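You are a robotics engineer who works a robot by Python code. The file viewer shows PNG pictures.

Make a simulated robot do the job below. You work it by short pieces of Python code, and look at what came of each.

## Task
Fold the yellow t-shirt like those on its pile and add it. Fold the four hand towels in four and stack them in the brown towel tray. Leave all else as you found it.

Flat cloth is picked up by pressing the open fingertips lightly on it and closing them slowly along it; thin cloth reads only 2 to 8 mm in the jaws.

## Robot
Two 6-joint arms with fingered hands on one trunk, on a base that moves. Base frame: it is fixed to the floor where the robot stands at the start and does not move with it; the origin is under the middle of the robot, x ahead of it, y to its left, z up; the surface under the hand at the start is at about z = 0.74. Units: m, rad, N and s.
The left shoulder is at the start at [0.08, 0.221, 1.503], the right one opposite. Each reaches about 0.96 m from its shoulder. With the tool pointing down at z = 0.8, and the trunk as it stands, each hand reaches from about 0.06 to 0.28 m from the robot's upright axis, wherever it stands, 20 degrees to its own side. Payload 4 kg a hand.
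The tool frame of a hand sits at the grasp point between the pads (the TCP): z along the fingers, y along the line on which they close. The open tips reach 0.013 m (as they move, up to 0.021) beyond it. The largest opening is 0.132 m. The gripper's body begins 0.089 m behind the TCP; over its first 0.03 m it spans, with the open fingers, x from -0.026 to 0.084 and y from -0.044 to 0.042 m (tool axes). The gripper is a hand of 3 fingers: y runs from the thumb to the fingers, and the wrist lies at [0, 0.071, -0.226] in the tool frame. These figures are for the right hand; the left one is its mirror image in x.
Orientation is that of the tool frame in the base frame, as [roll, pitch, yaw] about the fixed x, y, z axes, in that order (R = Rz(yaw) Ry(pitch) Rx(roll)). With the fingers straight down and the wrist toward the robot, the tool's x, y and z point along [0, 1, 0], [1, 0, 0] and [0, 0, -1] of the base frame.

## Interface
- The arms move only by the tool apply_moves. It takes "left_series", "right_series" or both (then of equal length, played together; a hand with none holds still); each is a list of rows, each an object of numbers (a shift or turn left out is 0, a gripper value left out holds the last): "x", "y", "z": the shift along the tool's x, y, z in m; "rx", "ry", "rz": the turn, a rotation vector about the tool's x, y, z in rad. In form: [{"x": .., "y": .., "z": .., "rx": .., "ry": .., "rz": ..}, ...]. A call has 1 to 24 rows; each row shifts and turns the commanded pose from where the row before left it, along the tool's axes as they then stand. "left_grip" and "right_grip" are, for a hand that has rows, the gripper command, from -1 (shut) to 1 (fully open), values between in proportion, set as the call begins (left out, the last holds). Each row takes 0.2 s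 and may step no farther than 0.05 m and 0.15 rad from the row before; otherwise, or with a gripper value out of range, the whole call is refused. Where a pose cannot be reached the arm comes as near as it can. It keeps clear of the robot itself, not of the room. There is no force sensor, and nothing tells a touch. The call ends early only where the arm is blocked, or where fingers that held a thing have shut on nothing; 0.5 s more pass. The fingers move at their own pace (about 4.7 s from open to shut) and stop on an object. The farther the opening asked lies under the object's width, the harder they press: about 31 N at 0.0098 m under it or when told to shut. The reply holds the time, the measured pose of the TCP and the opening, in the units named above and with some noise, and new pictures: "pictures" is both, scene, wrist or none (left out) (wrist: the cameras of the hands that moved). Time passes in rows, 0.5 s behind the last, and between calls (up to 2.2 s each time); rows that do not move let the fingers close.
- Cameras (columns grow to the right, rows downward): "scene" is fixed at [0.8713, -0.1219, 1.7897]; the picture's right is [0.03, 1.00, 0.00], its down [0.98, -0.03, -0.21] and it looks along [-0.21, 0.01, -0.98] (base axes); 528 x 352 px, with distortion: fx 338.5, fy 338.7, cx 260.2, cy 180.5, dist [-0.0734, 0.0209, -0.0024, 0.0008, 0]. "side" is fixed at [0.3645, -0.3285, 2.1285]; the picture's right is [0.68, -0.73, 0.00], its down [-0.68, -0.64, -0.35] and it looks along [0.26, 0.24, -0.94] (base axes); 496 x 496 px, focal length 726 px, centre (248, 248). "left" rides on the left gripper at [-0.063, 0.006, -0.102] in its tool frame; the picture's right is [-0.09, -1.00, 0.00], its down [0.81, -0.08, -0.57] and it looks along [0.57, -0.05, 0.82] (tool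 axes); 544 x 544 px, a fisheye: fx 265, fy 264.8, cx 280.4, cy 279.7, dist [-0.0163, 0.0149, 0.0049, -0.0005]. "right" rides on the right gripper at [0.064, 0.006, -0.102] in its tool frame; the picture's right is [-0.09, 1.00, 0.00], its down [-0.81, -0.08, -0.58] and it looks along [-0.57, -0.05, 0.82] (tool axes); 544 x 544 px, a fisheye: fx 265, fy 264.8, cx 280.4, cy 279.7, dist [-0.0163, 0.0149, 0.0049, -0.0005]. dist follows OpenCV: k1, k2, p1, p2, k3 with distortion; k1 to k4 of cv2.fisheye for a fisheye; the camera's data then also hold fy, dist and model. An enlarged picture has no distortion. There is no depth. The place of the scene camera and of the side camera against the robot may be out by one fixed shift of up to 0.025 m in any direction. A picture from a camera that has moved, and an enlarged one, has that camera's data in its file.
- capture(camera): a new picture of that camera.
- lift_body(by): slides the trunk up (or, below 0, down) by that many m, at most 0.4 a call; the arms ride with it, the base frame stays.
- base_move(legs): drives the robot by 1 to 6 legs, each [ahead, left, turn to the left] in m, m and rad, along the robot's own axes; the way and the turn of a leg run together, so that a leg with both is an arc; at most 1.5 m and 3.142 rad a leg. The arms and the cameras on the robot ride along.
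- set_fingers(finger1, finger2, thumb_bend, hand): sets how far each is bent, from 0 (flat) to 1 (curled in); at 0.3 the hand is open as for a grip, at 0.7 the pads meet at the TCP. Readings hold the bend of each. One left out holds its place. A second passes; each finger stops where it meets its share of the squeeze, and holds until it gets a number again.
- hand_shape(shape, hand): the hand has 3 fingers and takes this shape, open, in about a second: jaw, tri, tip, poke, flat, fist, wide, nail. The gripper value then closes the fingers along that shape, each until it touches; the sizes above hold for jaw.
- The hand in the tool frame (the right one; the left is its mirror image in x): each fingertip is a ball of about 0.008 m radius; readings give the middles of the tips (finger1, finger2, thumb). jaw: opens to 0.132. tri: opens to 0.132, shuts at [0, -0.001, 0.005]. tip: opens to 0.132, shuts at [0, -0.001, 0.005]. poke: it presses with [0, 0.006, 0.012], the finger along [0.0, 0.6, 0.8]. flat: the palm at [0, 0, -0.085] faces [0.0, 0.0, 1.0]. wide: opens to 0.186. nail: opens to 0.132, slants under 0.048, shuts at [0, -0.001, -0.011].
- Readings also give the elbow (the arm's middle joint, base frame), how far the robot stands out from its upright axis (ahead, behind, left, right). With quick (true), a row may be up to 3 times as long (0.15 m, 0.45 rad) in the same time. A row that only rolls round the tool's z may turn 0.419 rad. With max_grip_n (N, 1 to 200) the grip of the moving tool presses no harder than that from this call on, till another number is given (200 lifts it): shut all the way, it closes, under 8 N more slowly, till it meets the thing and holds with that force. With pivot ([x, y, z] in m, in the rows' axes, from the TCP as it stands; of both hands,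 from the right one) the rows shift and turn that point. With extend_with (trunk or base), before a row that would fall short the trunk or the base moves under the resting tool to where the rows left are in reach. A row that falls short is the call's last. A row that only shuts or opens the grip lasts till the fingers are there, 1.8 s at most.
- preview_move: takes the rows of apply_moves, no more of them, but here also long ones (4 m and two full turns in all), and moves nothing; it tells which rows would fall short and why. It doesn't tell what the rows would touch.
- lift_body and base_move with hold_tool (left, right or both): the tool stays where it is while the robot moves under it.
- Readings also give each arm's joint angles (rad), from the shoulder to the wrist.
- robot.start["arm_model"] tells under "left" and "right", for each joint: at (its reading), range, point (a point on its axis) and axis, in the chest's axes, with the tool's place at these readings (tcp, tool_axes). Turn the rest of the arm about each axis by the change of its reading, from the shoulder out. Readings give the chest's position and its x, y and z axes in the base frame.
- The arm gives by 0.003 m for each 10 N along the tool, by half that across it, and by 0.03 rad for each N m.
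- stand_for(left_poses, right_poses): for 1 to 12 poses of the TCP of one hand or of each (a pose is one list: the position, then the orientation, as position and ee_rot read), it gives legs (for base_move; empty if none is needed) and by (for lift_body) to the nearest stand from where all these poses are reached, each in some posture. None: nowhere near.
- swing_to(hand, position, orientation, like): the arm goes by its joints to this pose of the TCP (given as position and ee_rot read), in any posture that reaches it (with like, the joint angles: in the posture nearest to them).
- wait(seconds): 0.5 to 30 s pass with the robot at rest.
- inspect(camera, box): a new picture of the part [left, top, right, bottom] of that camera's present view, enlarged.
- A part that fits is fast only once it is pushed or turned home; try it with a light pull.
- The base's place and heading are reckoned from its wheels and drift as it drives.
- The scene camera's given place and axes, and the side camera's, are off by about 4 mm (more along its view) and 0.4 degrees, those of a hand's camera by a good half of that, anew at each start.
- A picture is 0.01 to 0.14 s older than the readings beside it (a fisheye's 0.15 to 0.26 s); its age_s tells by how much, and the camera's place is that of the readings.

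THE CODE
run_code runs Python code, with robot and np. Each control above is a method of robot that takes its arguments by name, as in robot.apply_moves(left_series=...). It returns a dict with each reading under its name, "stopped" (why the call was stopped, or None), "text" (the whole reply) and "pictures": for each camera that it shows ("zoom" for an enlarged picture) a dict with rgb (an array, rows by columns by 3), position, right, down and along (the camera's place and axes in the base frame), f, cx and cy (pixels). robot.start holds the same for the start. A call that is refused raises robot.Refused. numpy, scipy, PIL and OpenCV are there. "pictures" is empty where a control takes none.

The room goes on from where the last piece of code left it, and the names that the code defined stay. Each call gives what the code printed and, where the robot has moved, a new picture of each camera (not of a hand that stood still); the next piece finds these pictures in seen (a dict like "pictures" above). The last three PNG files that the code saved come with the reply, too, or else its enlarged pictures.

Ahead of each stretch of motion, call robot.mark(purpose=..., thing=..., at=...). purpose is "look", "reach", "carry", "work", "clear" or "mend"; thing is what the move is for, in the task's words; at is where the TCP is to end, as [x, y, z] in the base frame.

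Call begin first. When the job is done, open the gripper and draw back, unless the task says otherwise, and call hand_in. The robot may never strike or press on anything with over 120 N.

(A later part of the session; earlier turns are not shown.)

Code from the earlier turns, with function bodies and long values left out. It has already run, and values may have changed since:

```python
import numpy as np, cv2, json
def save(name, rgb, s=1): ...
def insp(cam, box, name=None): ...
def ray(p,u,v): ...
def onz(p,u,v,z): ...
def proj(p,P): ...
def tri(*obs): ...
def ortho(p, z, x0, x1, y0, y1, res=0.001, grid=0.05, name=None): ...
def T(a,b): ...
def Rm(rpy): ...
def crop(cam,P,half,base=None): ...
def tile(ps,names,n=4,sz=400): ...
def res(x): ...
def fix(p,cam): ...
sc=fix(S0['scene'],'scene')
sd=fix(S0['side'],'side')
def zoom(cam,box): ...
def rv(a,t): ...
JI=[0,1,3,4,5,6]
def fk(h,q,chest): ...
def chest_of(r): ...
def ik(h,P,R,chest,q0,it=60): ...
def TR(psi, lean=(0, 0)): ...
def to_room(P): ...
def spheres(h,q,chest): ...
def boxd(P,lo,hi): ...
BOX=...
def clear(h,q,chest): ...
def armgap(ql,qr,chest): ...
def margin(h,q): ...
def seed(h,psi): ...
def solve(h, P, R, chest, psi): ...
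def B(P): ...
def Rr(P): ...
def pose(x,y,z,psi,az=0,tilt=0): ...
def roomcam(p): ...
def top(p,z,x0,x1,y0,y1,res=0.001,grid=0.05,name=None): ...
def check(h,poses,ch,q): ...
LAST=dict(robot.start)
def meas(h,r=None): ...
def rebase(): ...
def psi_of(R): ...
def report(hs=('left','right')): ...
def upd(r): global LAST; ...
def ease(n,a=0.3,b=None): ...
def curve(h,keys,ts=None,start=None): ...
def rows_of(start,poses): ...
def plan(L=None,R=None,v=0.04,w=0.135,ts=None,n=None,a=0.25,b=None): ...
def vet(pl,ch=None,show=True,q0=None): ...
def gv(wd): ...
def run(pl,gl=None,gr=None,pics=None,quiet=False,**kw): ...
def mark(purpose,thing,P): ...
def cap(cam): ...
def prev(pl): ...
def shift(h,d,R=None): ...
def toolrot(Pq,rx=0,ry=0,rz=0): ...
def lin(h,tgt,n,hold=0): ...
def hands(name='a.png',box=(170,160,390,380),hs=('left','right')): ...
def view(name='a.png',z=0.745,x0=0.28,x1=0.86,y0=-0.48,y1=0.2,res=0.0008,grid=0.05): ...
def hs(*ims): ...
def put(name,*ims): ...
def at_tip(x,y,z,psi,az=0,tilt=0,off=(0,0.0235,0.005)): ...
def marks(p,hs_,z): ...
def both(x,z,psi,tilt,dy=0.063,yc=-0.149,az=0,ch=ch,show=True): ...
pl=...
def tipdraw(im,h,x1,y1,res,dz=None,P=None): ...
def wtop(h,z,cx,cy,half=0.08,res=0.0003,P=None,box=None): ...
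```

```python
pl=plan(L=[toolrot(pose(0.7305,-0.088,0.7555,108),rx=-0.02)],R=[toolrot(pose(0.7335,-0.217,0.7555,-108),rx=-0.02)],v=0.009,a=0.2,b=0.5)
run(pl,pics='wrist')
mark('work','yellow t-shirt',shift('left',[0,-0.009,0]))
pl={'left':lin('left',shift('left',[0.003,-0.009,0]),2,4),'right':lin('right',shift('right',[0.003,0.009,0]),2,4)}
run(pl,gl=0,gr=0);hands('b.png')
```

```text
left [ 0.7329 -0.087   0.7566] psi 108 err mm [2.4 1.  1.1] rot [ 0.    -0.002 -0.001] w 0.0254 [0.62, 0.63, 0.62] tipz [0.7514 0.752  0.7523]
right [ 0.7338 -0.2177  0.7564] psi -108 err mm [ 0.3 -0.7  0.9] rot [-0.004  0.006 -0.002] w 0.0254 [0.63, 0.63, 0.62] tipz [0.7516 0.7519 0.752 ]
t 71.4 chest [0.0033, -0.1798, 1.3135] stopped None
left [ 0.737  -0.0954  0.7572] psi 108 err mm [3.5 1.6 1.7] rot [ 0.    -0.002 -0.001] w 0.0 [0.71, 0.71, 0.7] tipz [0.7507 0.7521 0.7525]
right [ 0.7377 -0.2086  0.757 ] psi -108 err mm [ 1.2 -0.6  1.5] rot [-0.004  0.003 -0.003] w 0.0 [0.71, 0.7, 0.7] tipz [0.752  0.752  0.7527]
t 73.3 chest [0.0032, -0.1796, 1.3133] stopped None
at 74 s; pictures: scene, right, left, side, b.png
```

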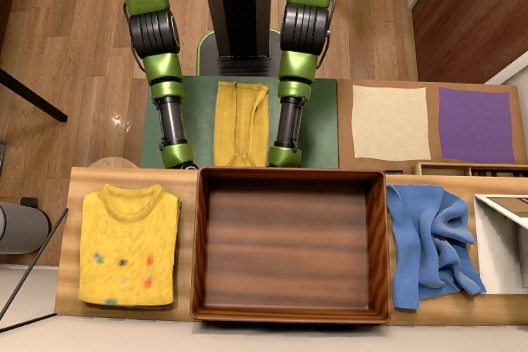

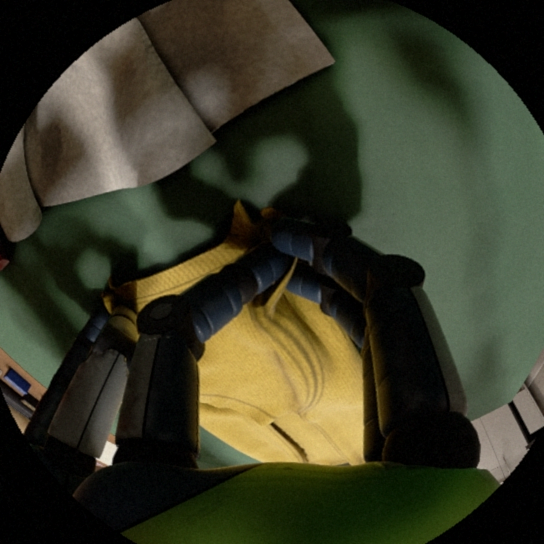

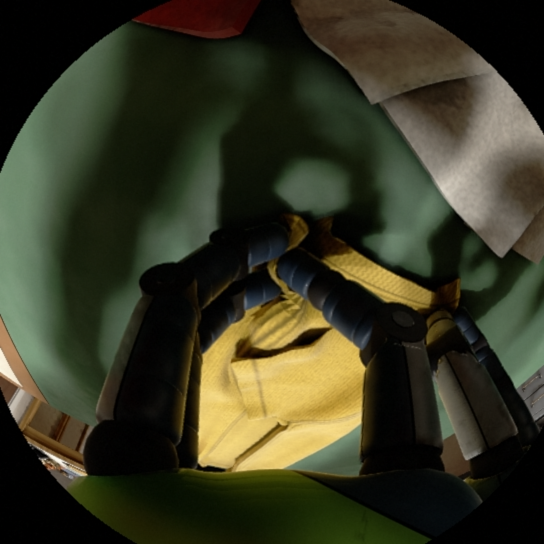

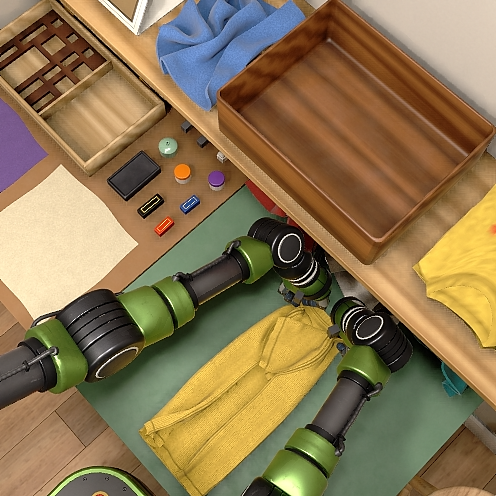

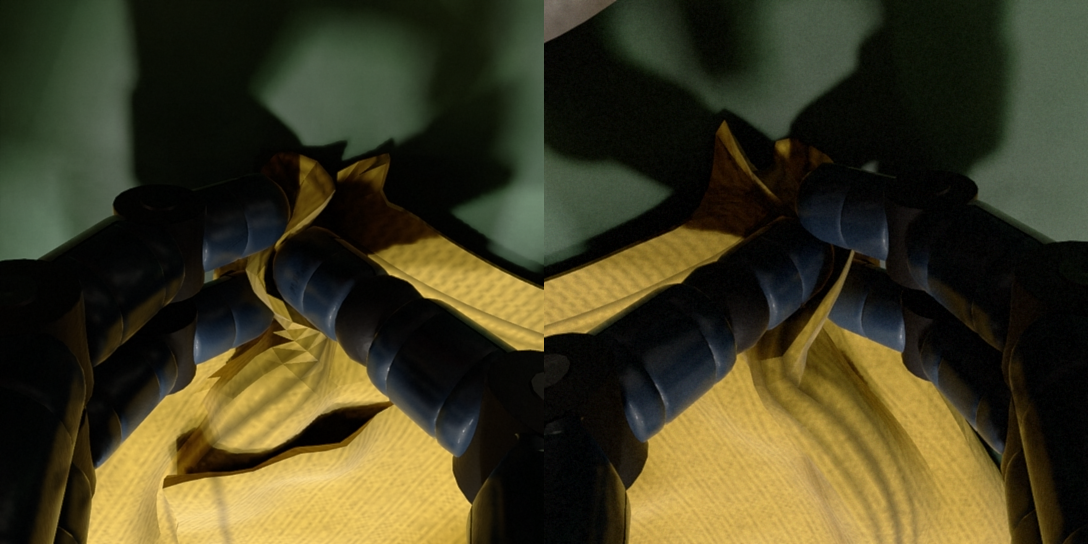

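```python
def pair(keys,yc,dl=(0,0,0),dr=(0,0,0)):
    L=[pose(x+dl[0],yc+dy+dl[1],z+dl[2],psi,0,t) for x,z,dy,psi,t in keys];R=[pose(x+dr[0],yc-dy+dr[1],z+dr[2],-psi,0,t) for x,z,dy,psi,t in keys]
    return dict(L=L,R=R)
pl=plan(**pair([(0.70,0.785,0.058,107,6),(0.62,0.862,0.059,105,15),(0.54,0.918,0.059,102,22),(0.46,0.865,0.059,98,26),(0.41,0.81,0.059,95,28)],-0.151,dl=(-0.002,-0.001,0)),v=0.03)
vet(pl);prev(pl)
mark('work','yellow t-shirt',pose(0.365,-0.092,0.775,95))
run(pl);view()
```

```text
left N 21 maxerr 0.000@0 margin 0.31@15 clear 0.045 shelf @1 q [-0.35 -0.39  2.23  0.56 -1.17  1.74]
right N 21 maxerr 0.000@19 margin 0.30@15 clear 0.045 shelf @1 q [-0.47 -0.39  2.23  0.42 -1.07  1.94]
armgap 0.024@0
every row is in reach
left fingertips at the last pose, as now bent (base frame): [[0.417, -0.109, 0.809], [0.396, -0.109, 0.799], [0.406, -0.121, 0.806]]
right fingertips at the last pose, as now bent (base frame): [[0.411, -0.237, 0.81], [0.389, -0.236, 0.799], [0.4, -0.225, 0.807]]
left [ 0.409  -0.0932  0.8089] psi 95 err mm [ 1.  -0.2 -1.1] rot [0.    0.004 0.006] w 0.0 [0.71, 0.72, 0.71] tipz [0.8088 0.8002 0.8062]
right [ 0.4093 -0.2104  0.8099] psi -94 err mm [-0.7 -0.4 -0.1] rot [0.    0.007 0.001] w 0.0 [0.72, 0.7, 0.71] tipz [0.8114 0.7994 0.807 ]
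t 79.3 chest [0.0007, -0.1797, 1.3133] stopped None
at 79 s; pictures: scene, right, left, side, a.png
```

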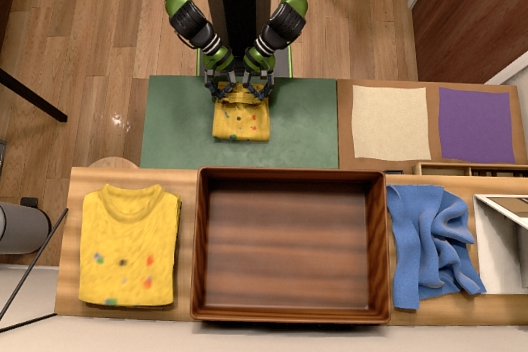

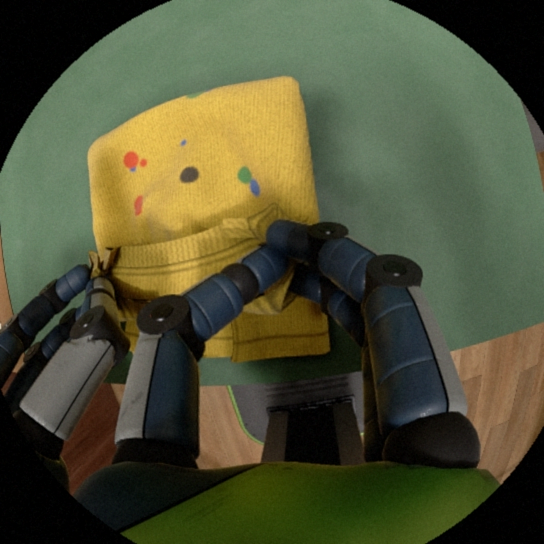

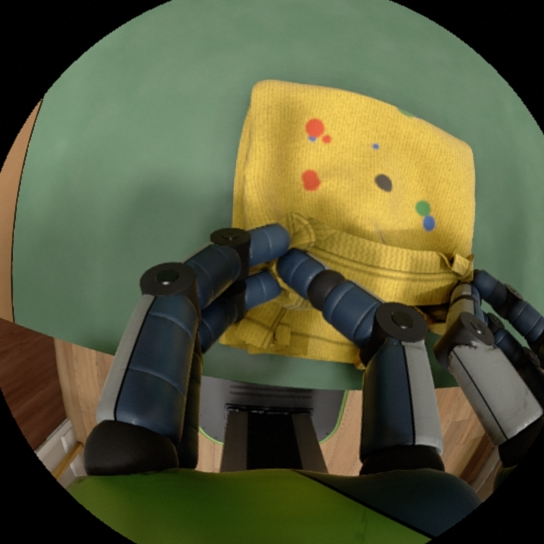

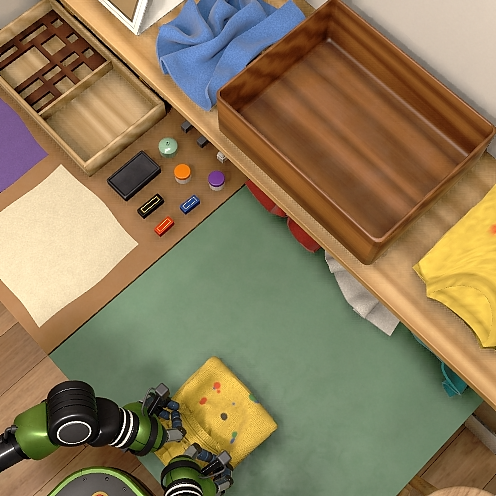

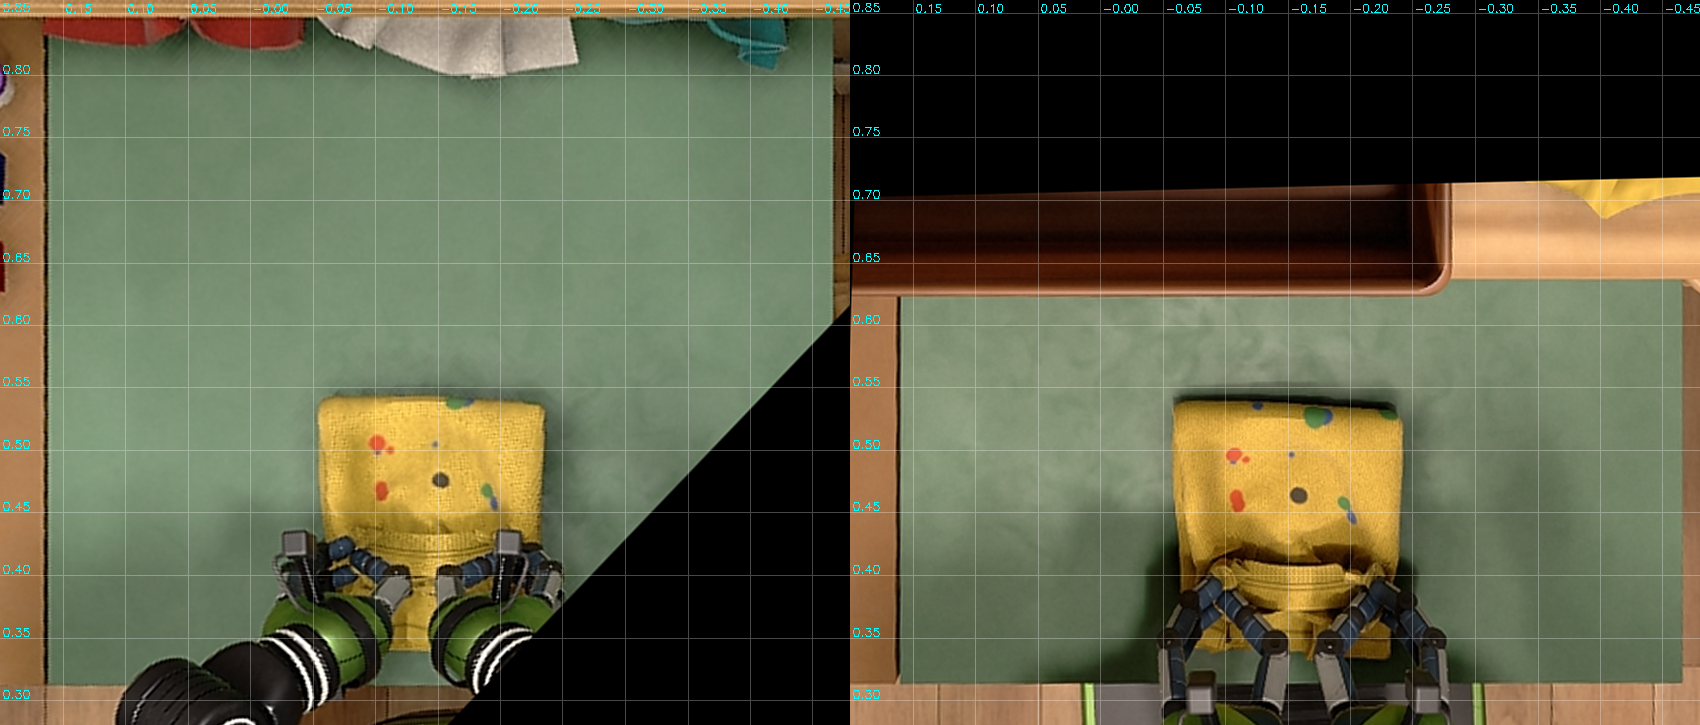

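```python
pl=plan(**pair([(0.388,0.79,0.060,94,30),(0.370,0.774,0.062,93,30)],-0.150,dl=(-0.001,0,0)),v=0.015,b=0.4)
vet(pl);run(pl,quiet=True)
mark('clear','yellow t-shirt',pose(0.36,-0.07,0.80,95))
pl=plan(L=[shift('left',[-0.002,0.008,0.002]),shift('left',[-0.008,0.016,0.025])],R=[shift('right',[-0.002,-0.008,0.002]),shift('right',[-0.008,-0.016,0.025])],n=6,ts=[1,1.8],a=0.3,b=0.2)
run(pl,gl=0.03,gr=0.03)
def near(name='a.png',z=0.755,x0=0.28,x1=0.6,y0=-0.3,y1=0.0,res=0.0005):
    c=[proj(sc,B([x,y,z]))[0] for x in(x0,x1) for y in(y0,y1)];c=np.array(c);zc=zoom('scene',[max(0,c[:,0].min()-4),max(0,c[:,1].min()-4),min(528,c[:,0].max()+4),min(352,c[:,1].max()+4)])
    c=[proj(sd,B([x,y,z]))[0] for x in(x0,x1) for y in(y0,y1)];c=np.array(c);zs=zoom('side',[max(0,c[:,0].min()-4),max(0,c[:,1].min()-4),min(496,c[:,0].max()+4),min(496,c[:,1].max()+4)])
    put(name,top(zs,z,x0,x1,y0,y1,res,0.05),top(zc,z,x0,x1,y0,y1,res,0.05));return zs,zc
near();hands('b.png',box=(100,100,460,420))
```

```text
left N 6 maxerr 0.000@4 margin 0.34@0 clear 0.056 table @5 q [-0.39 -0.52  2.2   0.58 -1.01  1.63]
right N 6 maxerr 0.000@4 margin 0.34@0 clear 0.056 table @5 q [-0.57 -0.51  2.19  0.38 -0.88  1.93]
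armgap 0.032@0
left [ 0.3616 -0.0724  0.7983] psi 93 err mm [ 0.6 -0.4 -0.7] rot [0.003 0.001 0.001] w 0.0295 [0.61, 0.61, 0.62] tipz [0.7992 0.7879 0.7948]
right [ 0.3616 -0.2286  0.7992] psi -93 err mm [-0.4 -0.6  0.2] rot [-0.005  0.005  0.001] w 0.0315 [0.61, 0.61, 0.6] tipz [0.8007 0.7884 0.7964]
t 84.3 chest [0.0001, -0.1798, 1.3133] stopped None
at 84 s; pictures: scene, right, left, side, a.png, b.png
```

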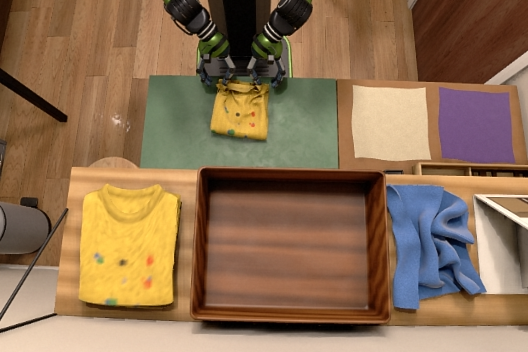

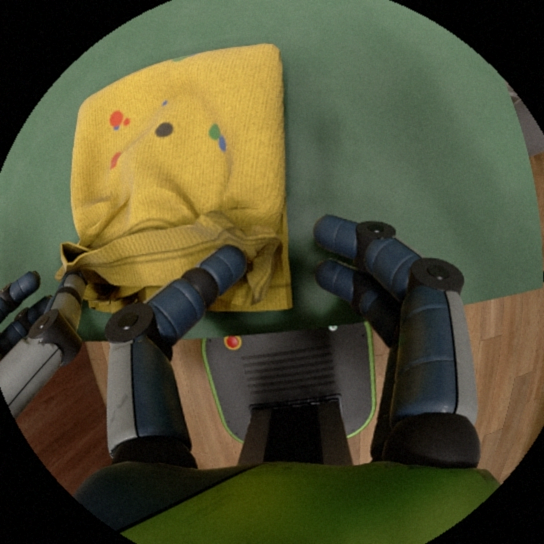

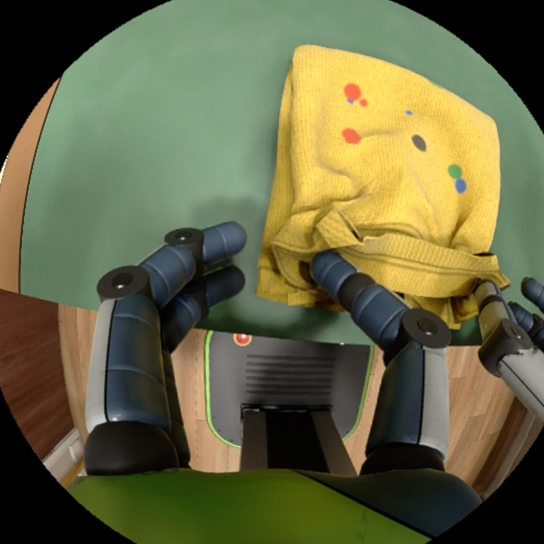

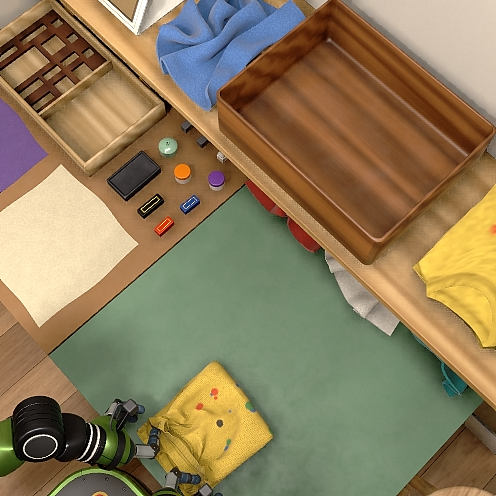

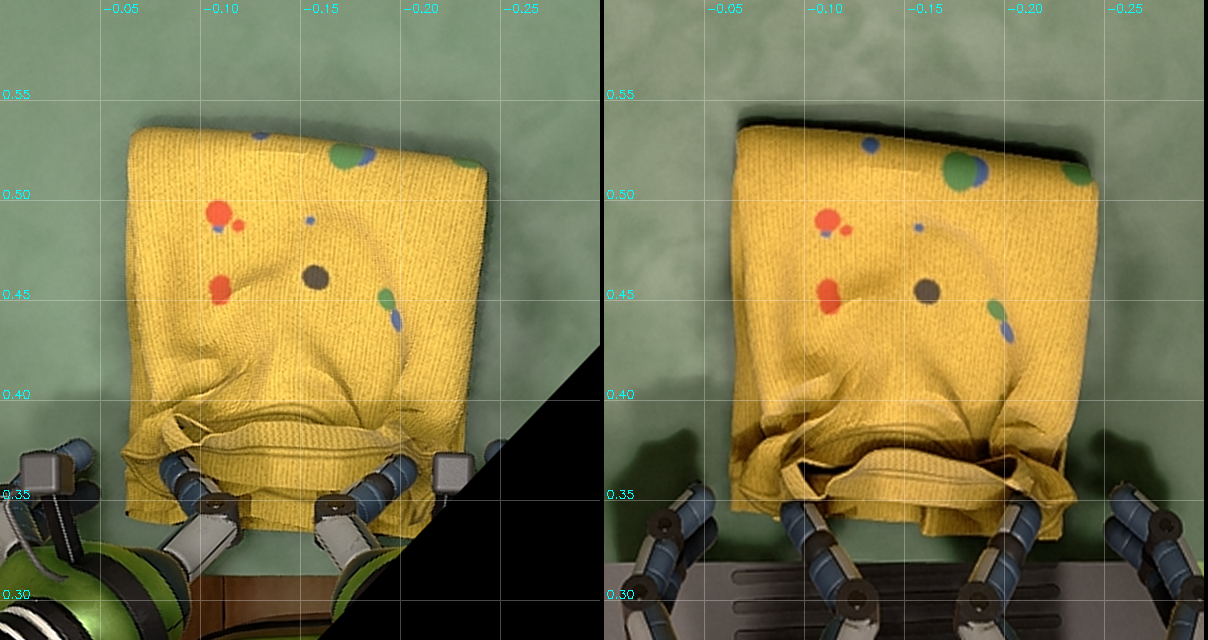

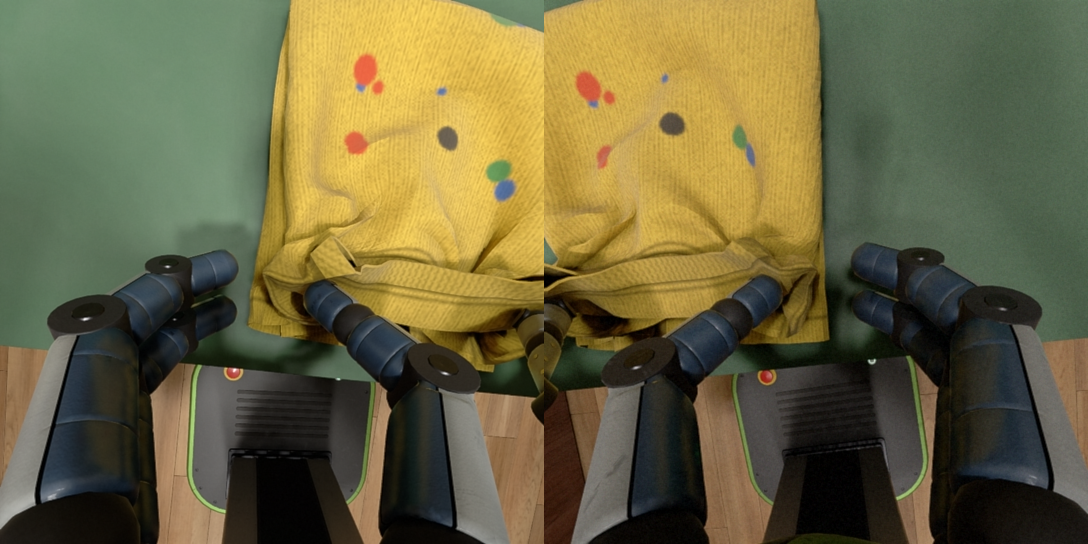

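```python
mark('reach','yellow t-shirt',pose(0.43,-0.08,0.80,93))
pl=plan(**pair([(0.350,0.812,0.095,93,28),(0.37,0.84,0.098,93,22),(0.42,0.825,0.085,93,12)],-0.150),v=0.03)
vet(pl);run(pl)
zs,zc=near();hands('b.png',box=(100,130,460,480))
```

```text
left N 5 maxerr 0.000@2 margin 0.18@1 clear 0.088 table @0 q [-0.19 -0.18  2.17  0.66 -1.63  1.85]
right N 5 maxerr 0.000@2 margin 0.17@1 clear 0.088 table @0 q [-0.27 -0.21  2.2   0.59 -1.53  1.98]
armgap 0.084@4
left [ 0.4206 -0.0646  0.8248] psi 93 err mm [ 0.6  0.4 -0.2] rot [0.003 0.    0.001] w 0.0295 [0.61, 0.61, 0.62] tipz [0.8219 0.8177 0.8203]
right [ 0.4195 -0.2347  0.8248] psi -93 err mm [-0.5  0.3 -0.2] rot [-0.003  0.003  0.002] w 0.0315 [0.61, 0.61, 0.6] tipz [0.8225 0.8173 0.8213]
t 85.8 chest [0.0009, -0.1797, 1.3134] stopped None
at 86 s; pictures: scene, right, left, side, a.png, b.png
```

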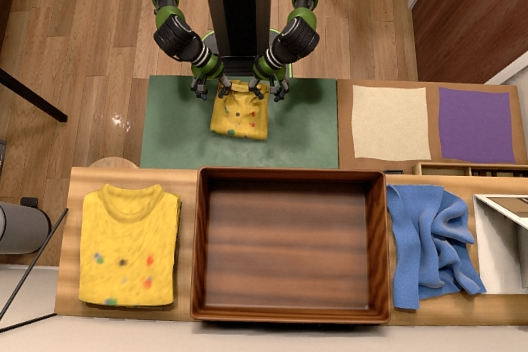

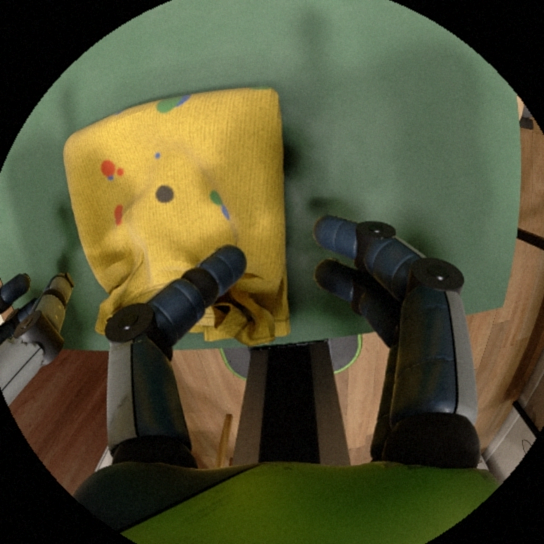

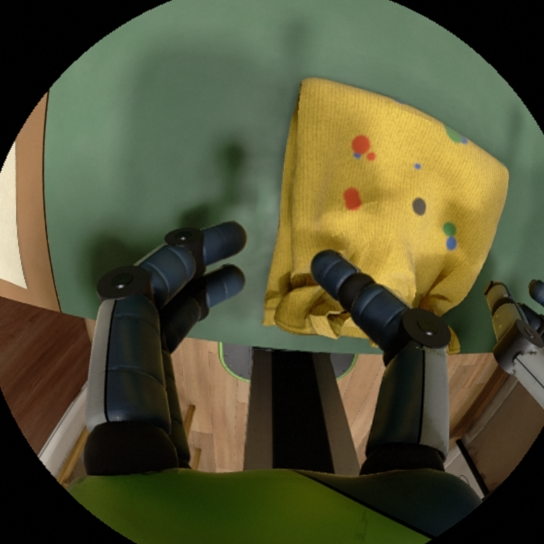

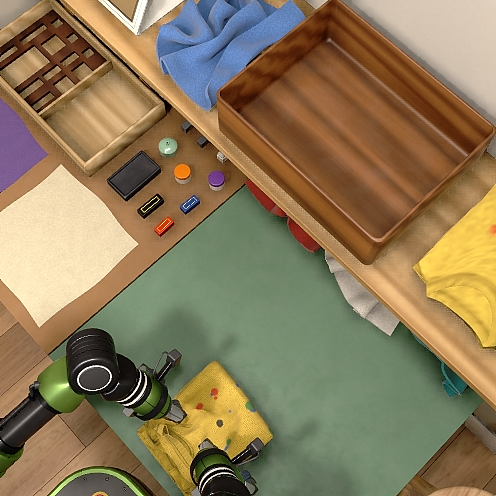

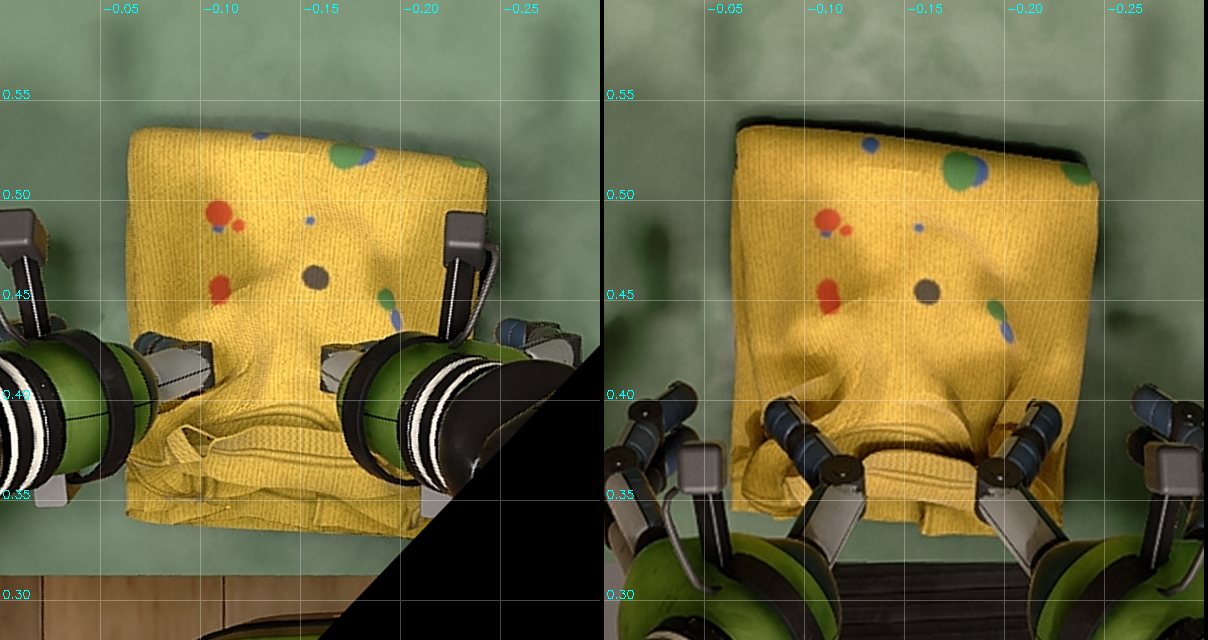

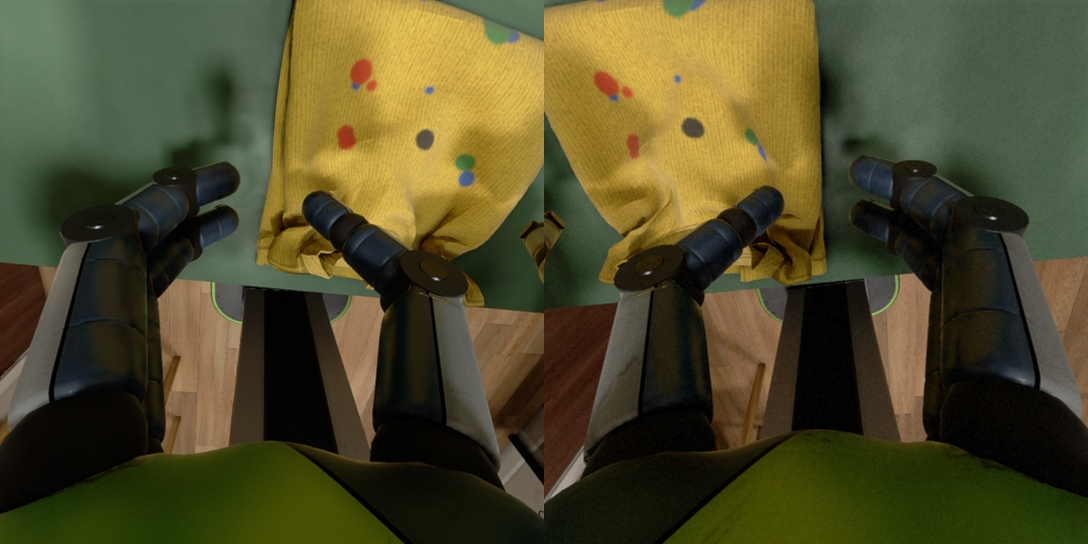

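```python
mark('work','yellow t-shirt',pose(0.32,-0.088,0.775,93))
pl=plan(**pair([(0.415,0.79,0.063,93,10),(0.402,0.777,0.060,93,10),(0.36,0.774,0.061,93,12),(0.325,0.771,0.064,93,14),(0.315,0.79,0.07,93,14)],-0.151),v=0.016,a=0.15,b=0.15)
vet(pl);run(pl,gl=0.014,gr=0.014)
zs,zc=near();hands('b.png',box=(100,60,460,400))
```

```text
left N 13 maxerr 0.000@11 margin 0.26@12 clear 0.060 table @9 q [-0.35 -0.51  2.31  0.6  -1.35  1.84]
right N 13 maxerr 0.000@11 margin 0.26@12 clear 0.060 table @9 q [-0.52 -0.51  2.31  0.47 -1.21  2.07]
armgap 0.034@5
left [ 0.3155 -0.0815  0.7889] psi 93 err mm [ 0.5 -0.5 -1.1] rot [-0.002  0.003  0.001] w 0.0138 [0.66, 0.66, 0.66] tipz [0.787  0.7806 0.7852]
right [ 0.3142 -0.2211  0.7894] psi -93 err mm [-0.8 -0.1 -0.6] rot [-0.004  0.003  0.001] w 0.0131 [0.66, 0.66, 0.66] tipz [0.7871 0.7816 0.7853]
t 89.0 chest [0.0002, -0.1797, 1.3133] stopped None
at 91 s; pictures: scene, right, left, side, a.png, b.png
```

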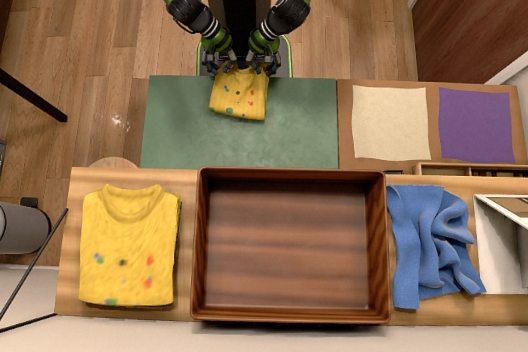

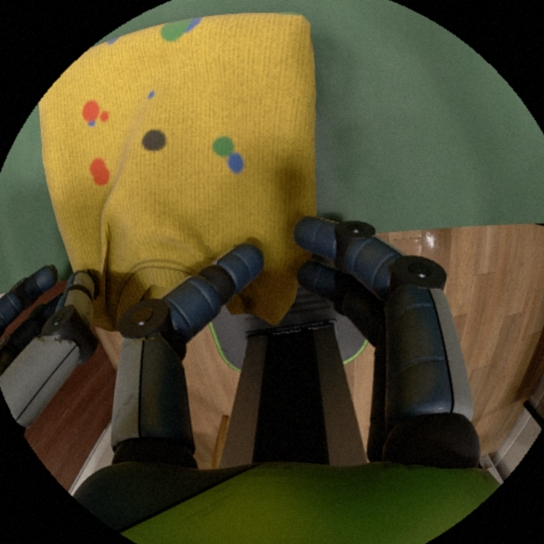

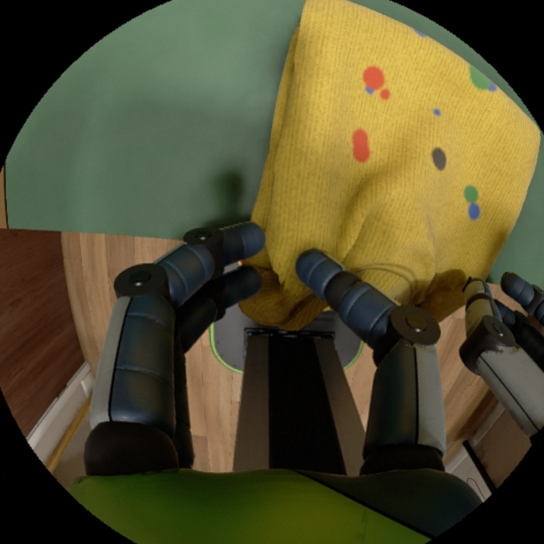

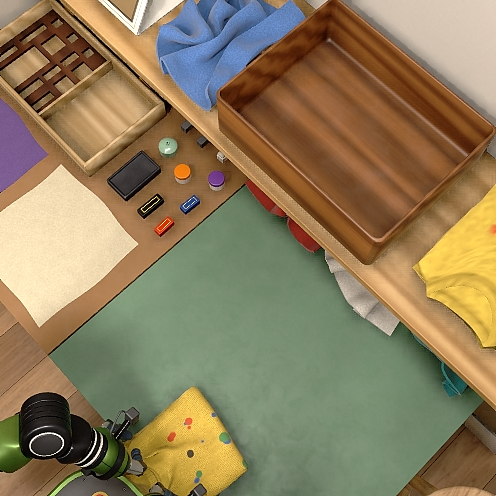

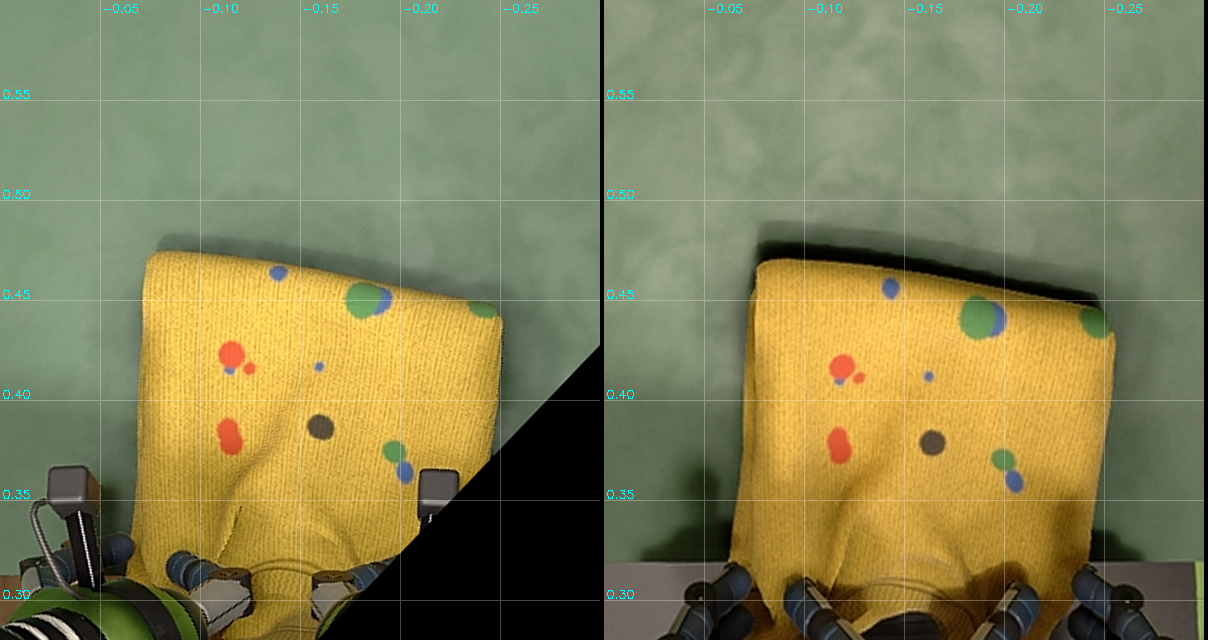

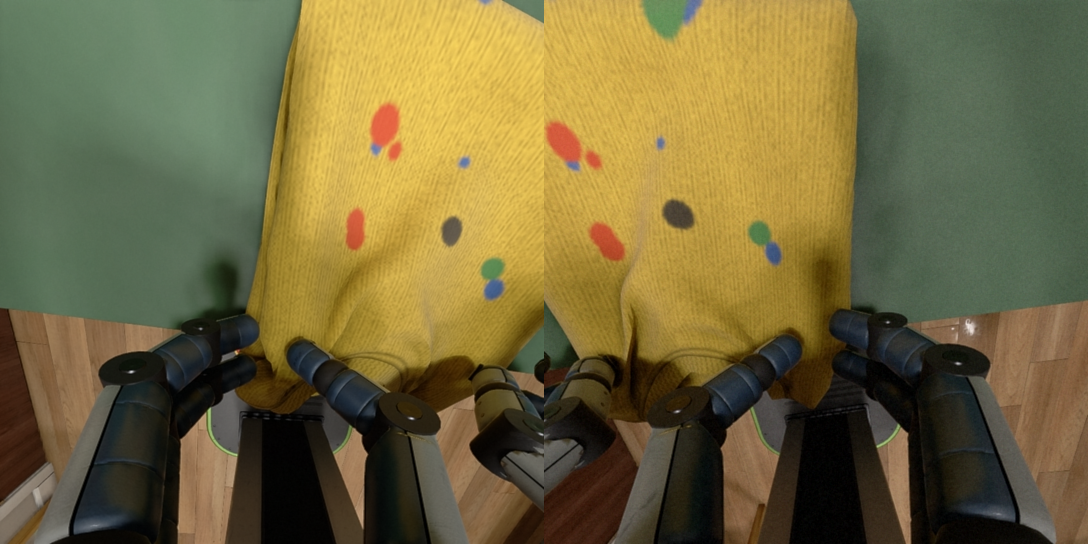

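```python
mark('mend','yellow t-shirt',pose(0.54,-0.10,0.763,93))
L=[pose(0.39,-0.095,0.80,93,0,6),pose(0.435,-0.10,0.785,92),pose(0.447,-0.10,0.7625,92)]
R=[pose(0.37,-0.22,0.80,-93,0,6),pose(0.41,-0.222,0.785,-92),pose(0.423,-0.222,0.7625,-92)]
pl=plan(L=L,R=R,v=0.03,ts=[1,1.8,2.6],b=0.4);vet(pl);run(pl)
pl=plan(L=[shift('left',[0.10,0.0,0])],R=[shift('right',[0.112,0.0,0])],v=0.014);vet(pl);run(pl)
zs,zc=near();hands('b.png',box=(100,160,460,480))
```

```text
left N 10 maxerr 0.000@6 margin 0.27@0 clear 0.054 table @9 q [-0.25 -0.    1.82  0.68 -1.62  1.91]
right N 10 maxerr 0.000@6 margin 0.26@0 clear 0.054 table @9 q [-0.26 -0.1   1.93  0.65 -1.56  2.  ]
armgap 0.040@9
left [ 0.4485 -0.0996  0.763 ] psi 92 err mm [1.5 0.4 0.5] rot [0.    0.    0.005] w 0.014 [0.66, 0.66, 0.66] tipz [0.7572 0.7578 0.7589]
right [ 0.423  -0.2215  0.763 ] psi -92 err mm [0.  0.5 0.5] rot [-0.005  0.004  0.003] w 0.014 [0.66, 0.66, 0.66] tipz [0.7581 0.7583 0.7584]
t 94.0 chest [0.0007, -0.1798, 1.3134] stopped None
left N 11 maxerr 0.000@8 margin 0.39@2 clear 0.054 table @3 q [-0.21  0.26  1.5   0.68 -1.59  1.84]
right N 11 maxerr 0.000@9 margin 0.43@5 clear 0.054 table @2 q [-0.18  0.18  1.6   0.67 -1.57  1.91]
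armgap 0.037@10
left [ 0.5481 -0.0992  0.7632] psi 92 err mm [1.1 0.8 0.7] rot [0.    0.    0.005] w 0.0142 [0.66, 0.66, 0.66] tipz [0.7582 0.7586 0.7591]
right [ 0.5347 -0.2219  0.7623] psi -92 err mm [-0.3  0.1 -0.2] rot [-0.005  0.005  0.003] w 0.0112 [0.69, 0.68, 0.66] tipz [0.7586 0.7575 0.7579]
t 96.8 chest [0.0018, -0.1797, 1.3134] stopped None
at 98 s; pictures: scene, right, left, side, a.png, b.png
```

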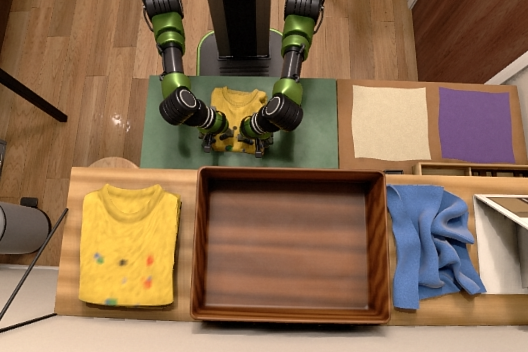

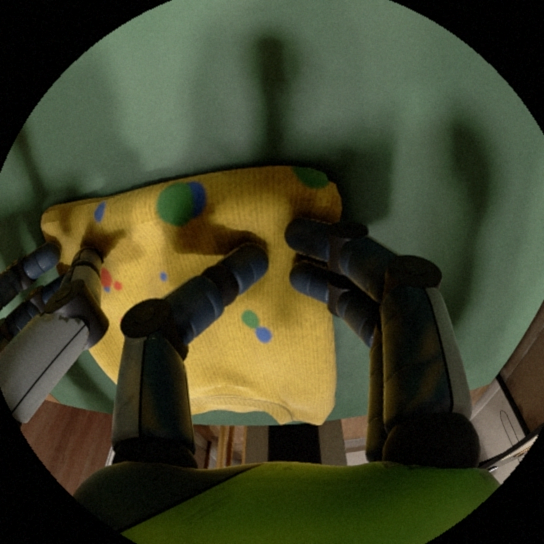

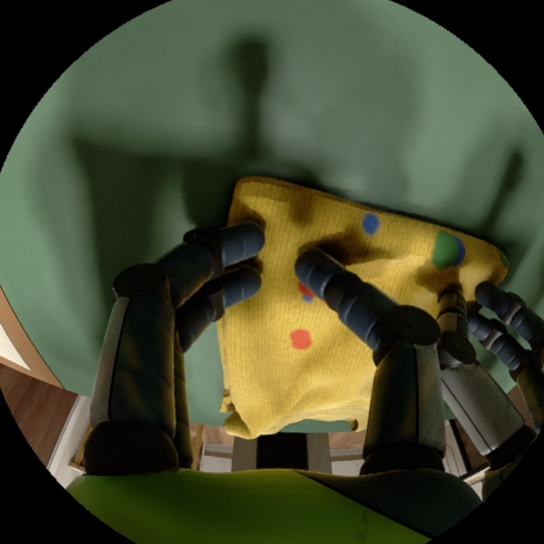

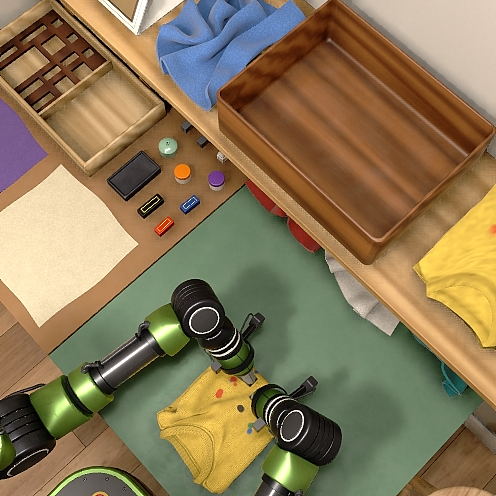

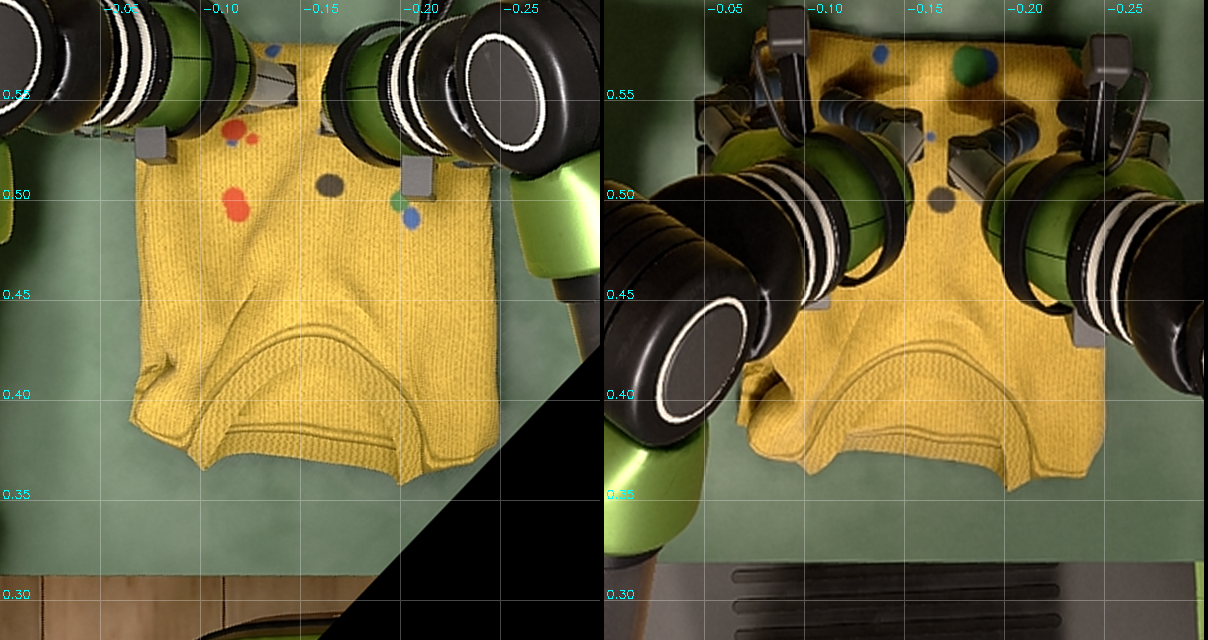

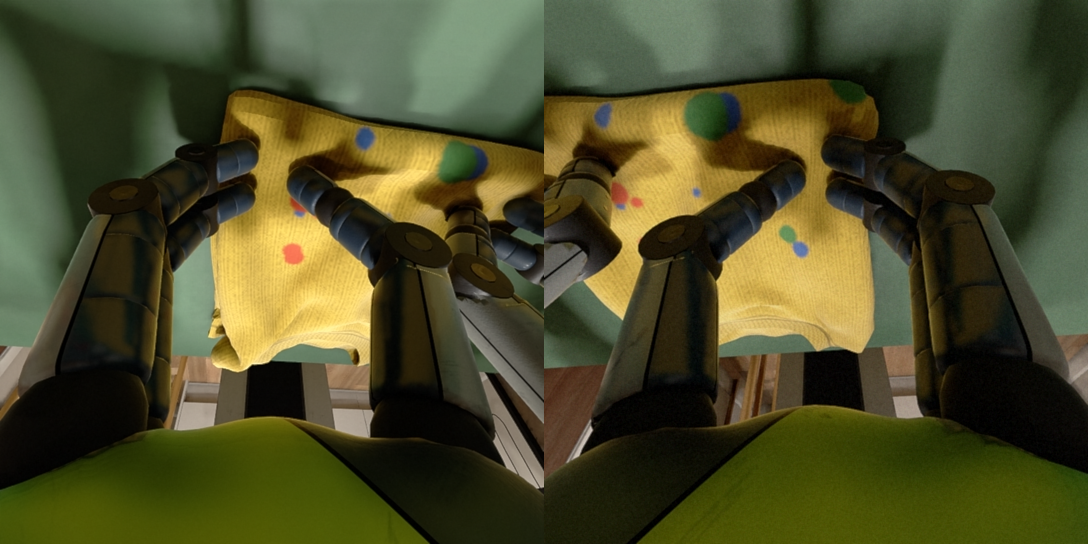

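```python
z1=zoom('scene',[40,165,200,330]);top(z1,1.148,0.7,1.05,-0.5,-0.15,res=0.0005,grid=0.02,name='a.png')
BOX['stay']=([0.80,-0.47,1.12],[1.02,-0.452,1.16]);BOX['stay2']=([0.86,-0.47,1.12],[1.02,-0.452,1.22]);BOX['stay3']=([0.93,-0.47,1.12],[1.02,-0.452,1.30]);BOX['pile']=([0.765,-0.415,1.12],[0.99,-0.235,1.148])
for bx,by,H in[(0.06,-0.18,1.5),(0.06,-0.18,1.42),(0.06,-0.28,1.5),(0.06,-0.28,1.42),(0.03,-0.34,1.45)]:
    ch=(np.array([0.003+bx,by,H]),np.eye(3));print(bx,by,H)
    for x,z,t in[(0.6,1.37,40),(0.985,1.345,60),(0.985,1.345,50),(0.9,1.25,35),(0.815,1.165,15),(0.815,1.165,0)]:
        both(x,z,92,t,dy=0.056,yc=-0.325,ch=ch)
```

```text
0.06 -0.18 1.5
(0.6, 1.37, 92, 40) e 0.000 0.050 m 0.13 0.00 0.242 trayF gap 0.022 [-0.71  0.66  2.16  0.2  -1.87  2.17]
(0.985, 1.345, 92, 60) e 0.000 0.000 m 0.67 0.77 0.051 wall gap 0.026 [-0.41  1.17  0.7   0.54 -0.78  1.4 ]
(0.985, 1.345, 92, 50) e 0.000 0.000 m 0.33 0.66 0.044 wall gap 0.026 [-0.4   1.38  0.37  0.58 -0.81  1.43]
(0.9, 1.25, 92, 35) e 0.000 0.000 m 0.83 0.43 0.066 trayR gap 0.026 [-0.42  1.06  0.87  0.49 -1.15  1.73]
(0.815, 1.165, 92, 15) e 0.000 0.000 m 0.64 0.22 0.028 trayR gap 0.026 [-0.43  0.95  0.92  0.55 -1.37  1.92]
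(0.815, 1.165, 92, 0) e 0.008 0.000 m 0.00 0.13 0.025 trayR gap 0.030 [-0.4   1.4   0.03  0.68 -1.21  1.78]
0.06 -0.18 1.42
(0.6, 1.37, 92, 40) e 0.008 0.085 m 0.00 0.00 0.243 trayF gap 0.015 [-0.71  0.87  2.11  0.22 -2.01  2.2 ]
(0.985, 1.345, 92, 60) e 0.000 0.000 m 0.67 0.68 0.051 wall gap 0.026 [-0.41  1.28  0.71  0.49 -0.88  1.47]
(0.985, 1.345, 92, 50) e 0.001 0.000 m 0.18 0.58 0.045 wall gap 0.026 [-0.4   1.56  0.21  0.57 -0.83  1.45]
(0.9, 1.25, 92, 35) e 0.000 0.000 m 0.74 0.33 0.066 trayR gap 0.026 [-0.42  1.16  0.89  0.47 -1.27  1.8 ]
(0.815, 1.165, 92, 15) e 0.000 0.000 m 0.51 0.10 0.028 trayR gap 0.026 [-0.43  1.04  0.99  0.54 -1.5   2.  ]
(0.815, 1.165, 92, 0) e 0.000 0.000 m 0.19 0.02 0.028 trayR gap 0.026 [-0.4   1.42  0.22  0.65 -1.39  1.92]
0.06 -0.28 1.5
(0.6, 1.37, 92, 40) e 0.000 0.047 m 0.00 0.00 0.242 trayF gap 0.021 [-0.49  0.6   2.35  0.41 -2.01  2.15]
(0.985, 1.345, 92, 60) e 0.000 0.000 m 0.97 0.85 0.051 wall gap 0.026 [-0.27  1.02  1.    0.61 -0.98  1.36]
(0.985, 1.345, 92, 50) e 0.000 0.000 m 0.80 0.73 0.044 wall gap 0.026 [-0.27  1.15  0.84  0.6  -1.08  1.46]
(0.9, 1.25, 92, 35) e 0.000 0.000 m 0.68 0.51 0.066 trayR gap 0.026 [-0.28  0.93  1.12  0.57 -1.33  1.68]
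(0.815, 1.165, 92, 15) e 0.000 0.000 m 0.47 0.30 0.028 trayR gap 0.026 [-0.29  0.83  1.16  0.61 -1.54  1.87]
(0.815, 1.165, 92, 0) e 0.000 0.000 m 0.42 0.21 0.028 trayR gap 0.026 [-0.27  1.06  0.74  0.67 -1.59  1.91]
0.06 -0.28 1.42
(0.6, 1.37, 92, 40) e 0.066 0.108 m 0.00 0.00 0.240 trayF gap -0.003 [-0.49  0.85  2.3   0.46 -2.01  2.24]
(0.985, 1.345, 92, 60) e 0.000 0.000 m 0.93 0.75 0.051 wall gap 0.026 [-0.27  1.14  1.    0.57 -1.08  1.44]
(0.985, 1.345, 92, 50) e 0.000 0.000 m 0.77 0.64 0.044 wall gap 0.026 [-0.27  1.28  0.81  0.57 -1.17  1.52]
(0.9, 1.25, 92, 35) e 0.000 0.000 m 0.56 0.40 0.066 trayR gap 0.026 [-0.28  1.05  1.14  0.55 -1.44  1.75]
(0.815, 1.165, 92, 15) e 0.000 0.000 m 0.34 0.18 0.028 trayR gap 0.026 [-0.29  0.93  1.22  0.61 -1.67  1.96]
(0.815, 1.165, 92, 0) e 0.000 0.000 m 0.30 0.10 0.028 trayR gap 0.026 [-0.27  1.14  0.81  0.68 -1.71  2.01]
0.03 -0.34 1.45
(0.6, 1.37, 92, 40) e 0.042 0.055 m 0.00 0.00 0.248 trayF gap 0.007 [-0.3   0.76  2.31  0.62 -2.01  2.19]
(0.985, 1.345, 92, 60) e 0.000 0.000 m 0.86 0.92 0.052 wall gap 0.026 [-0.18  1.15  0.89  0.69 -1.04  1.29]
(0.985, 1.345, 92, 50) e 0.000 0.000 m 0.62 0.82 0.044 wall gap 0.026 [-0.17  1.31  0.66  0.68 -1.12  1.37]
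(0.9, 1.25, 92, 35) e 0.000 0.000 m 0.60 0.56 0.066 trayR gap 0.026 [-0.18  1.05  1.04  0.62 -1.41  1.63]
(0.815, 1.165, 92, 15) e 0.000 0.000 m 0.37 0.34 0.028 trayR gap 0.026 [-0.18  0.94  1.11  0.65 -1.64  1.83]
(0.815, 1.165, 92, 0) e 0.000 0.000 m 0.35 0.29 0.028 trayR gap 0.026 [-0.17  1.19  0.62  0.69 -1.65  1.84]
at 98 s; pictures: a.png
```

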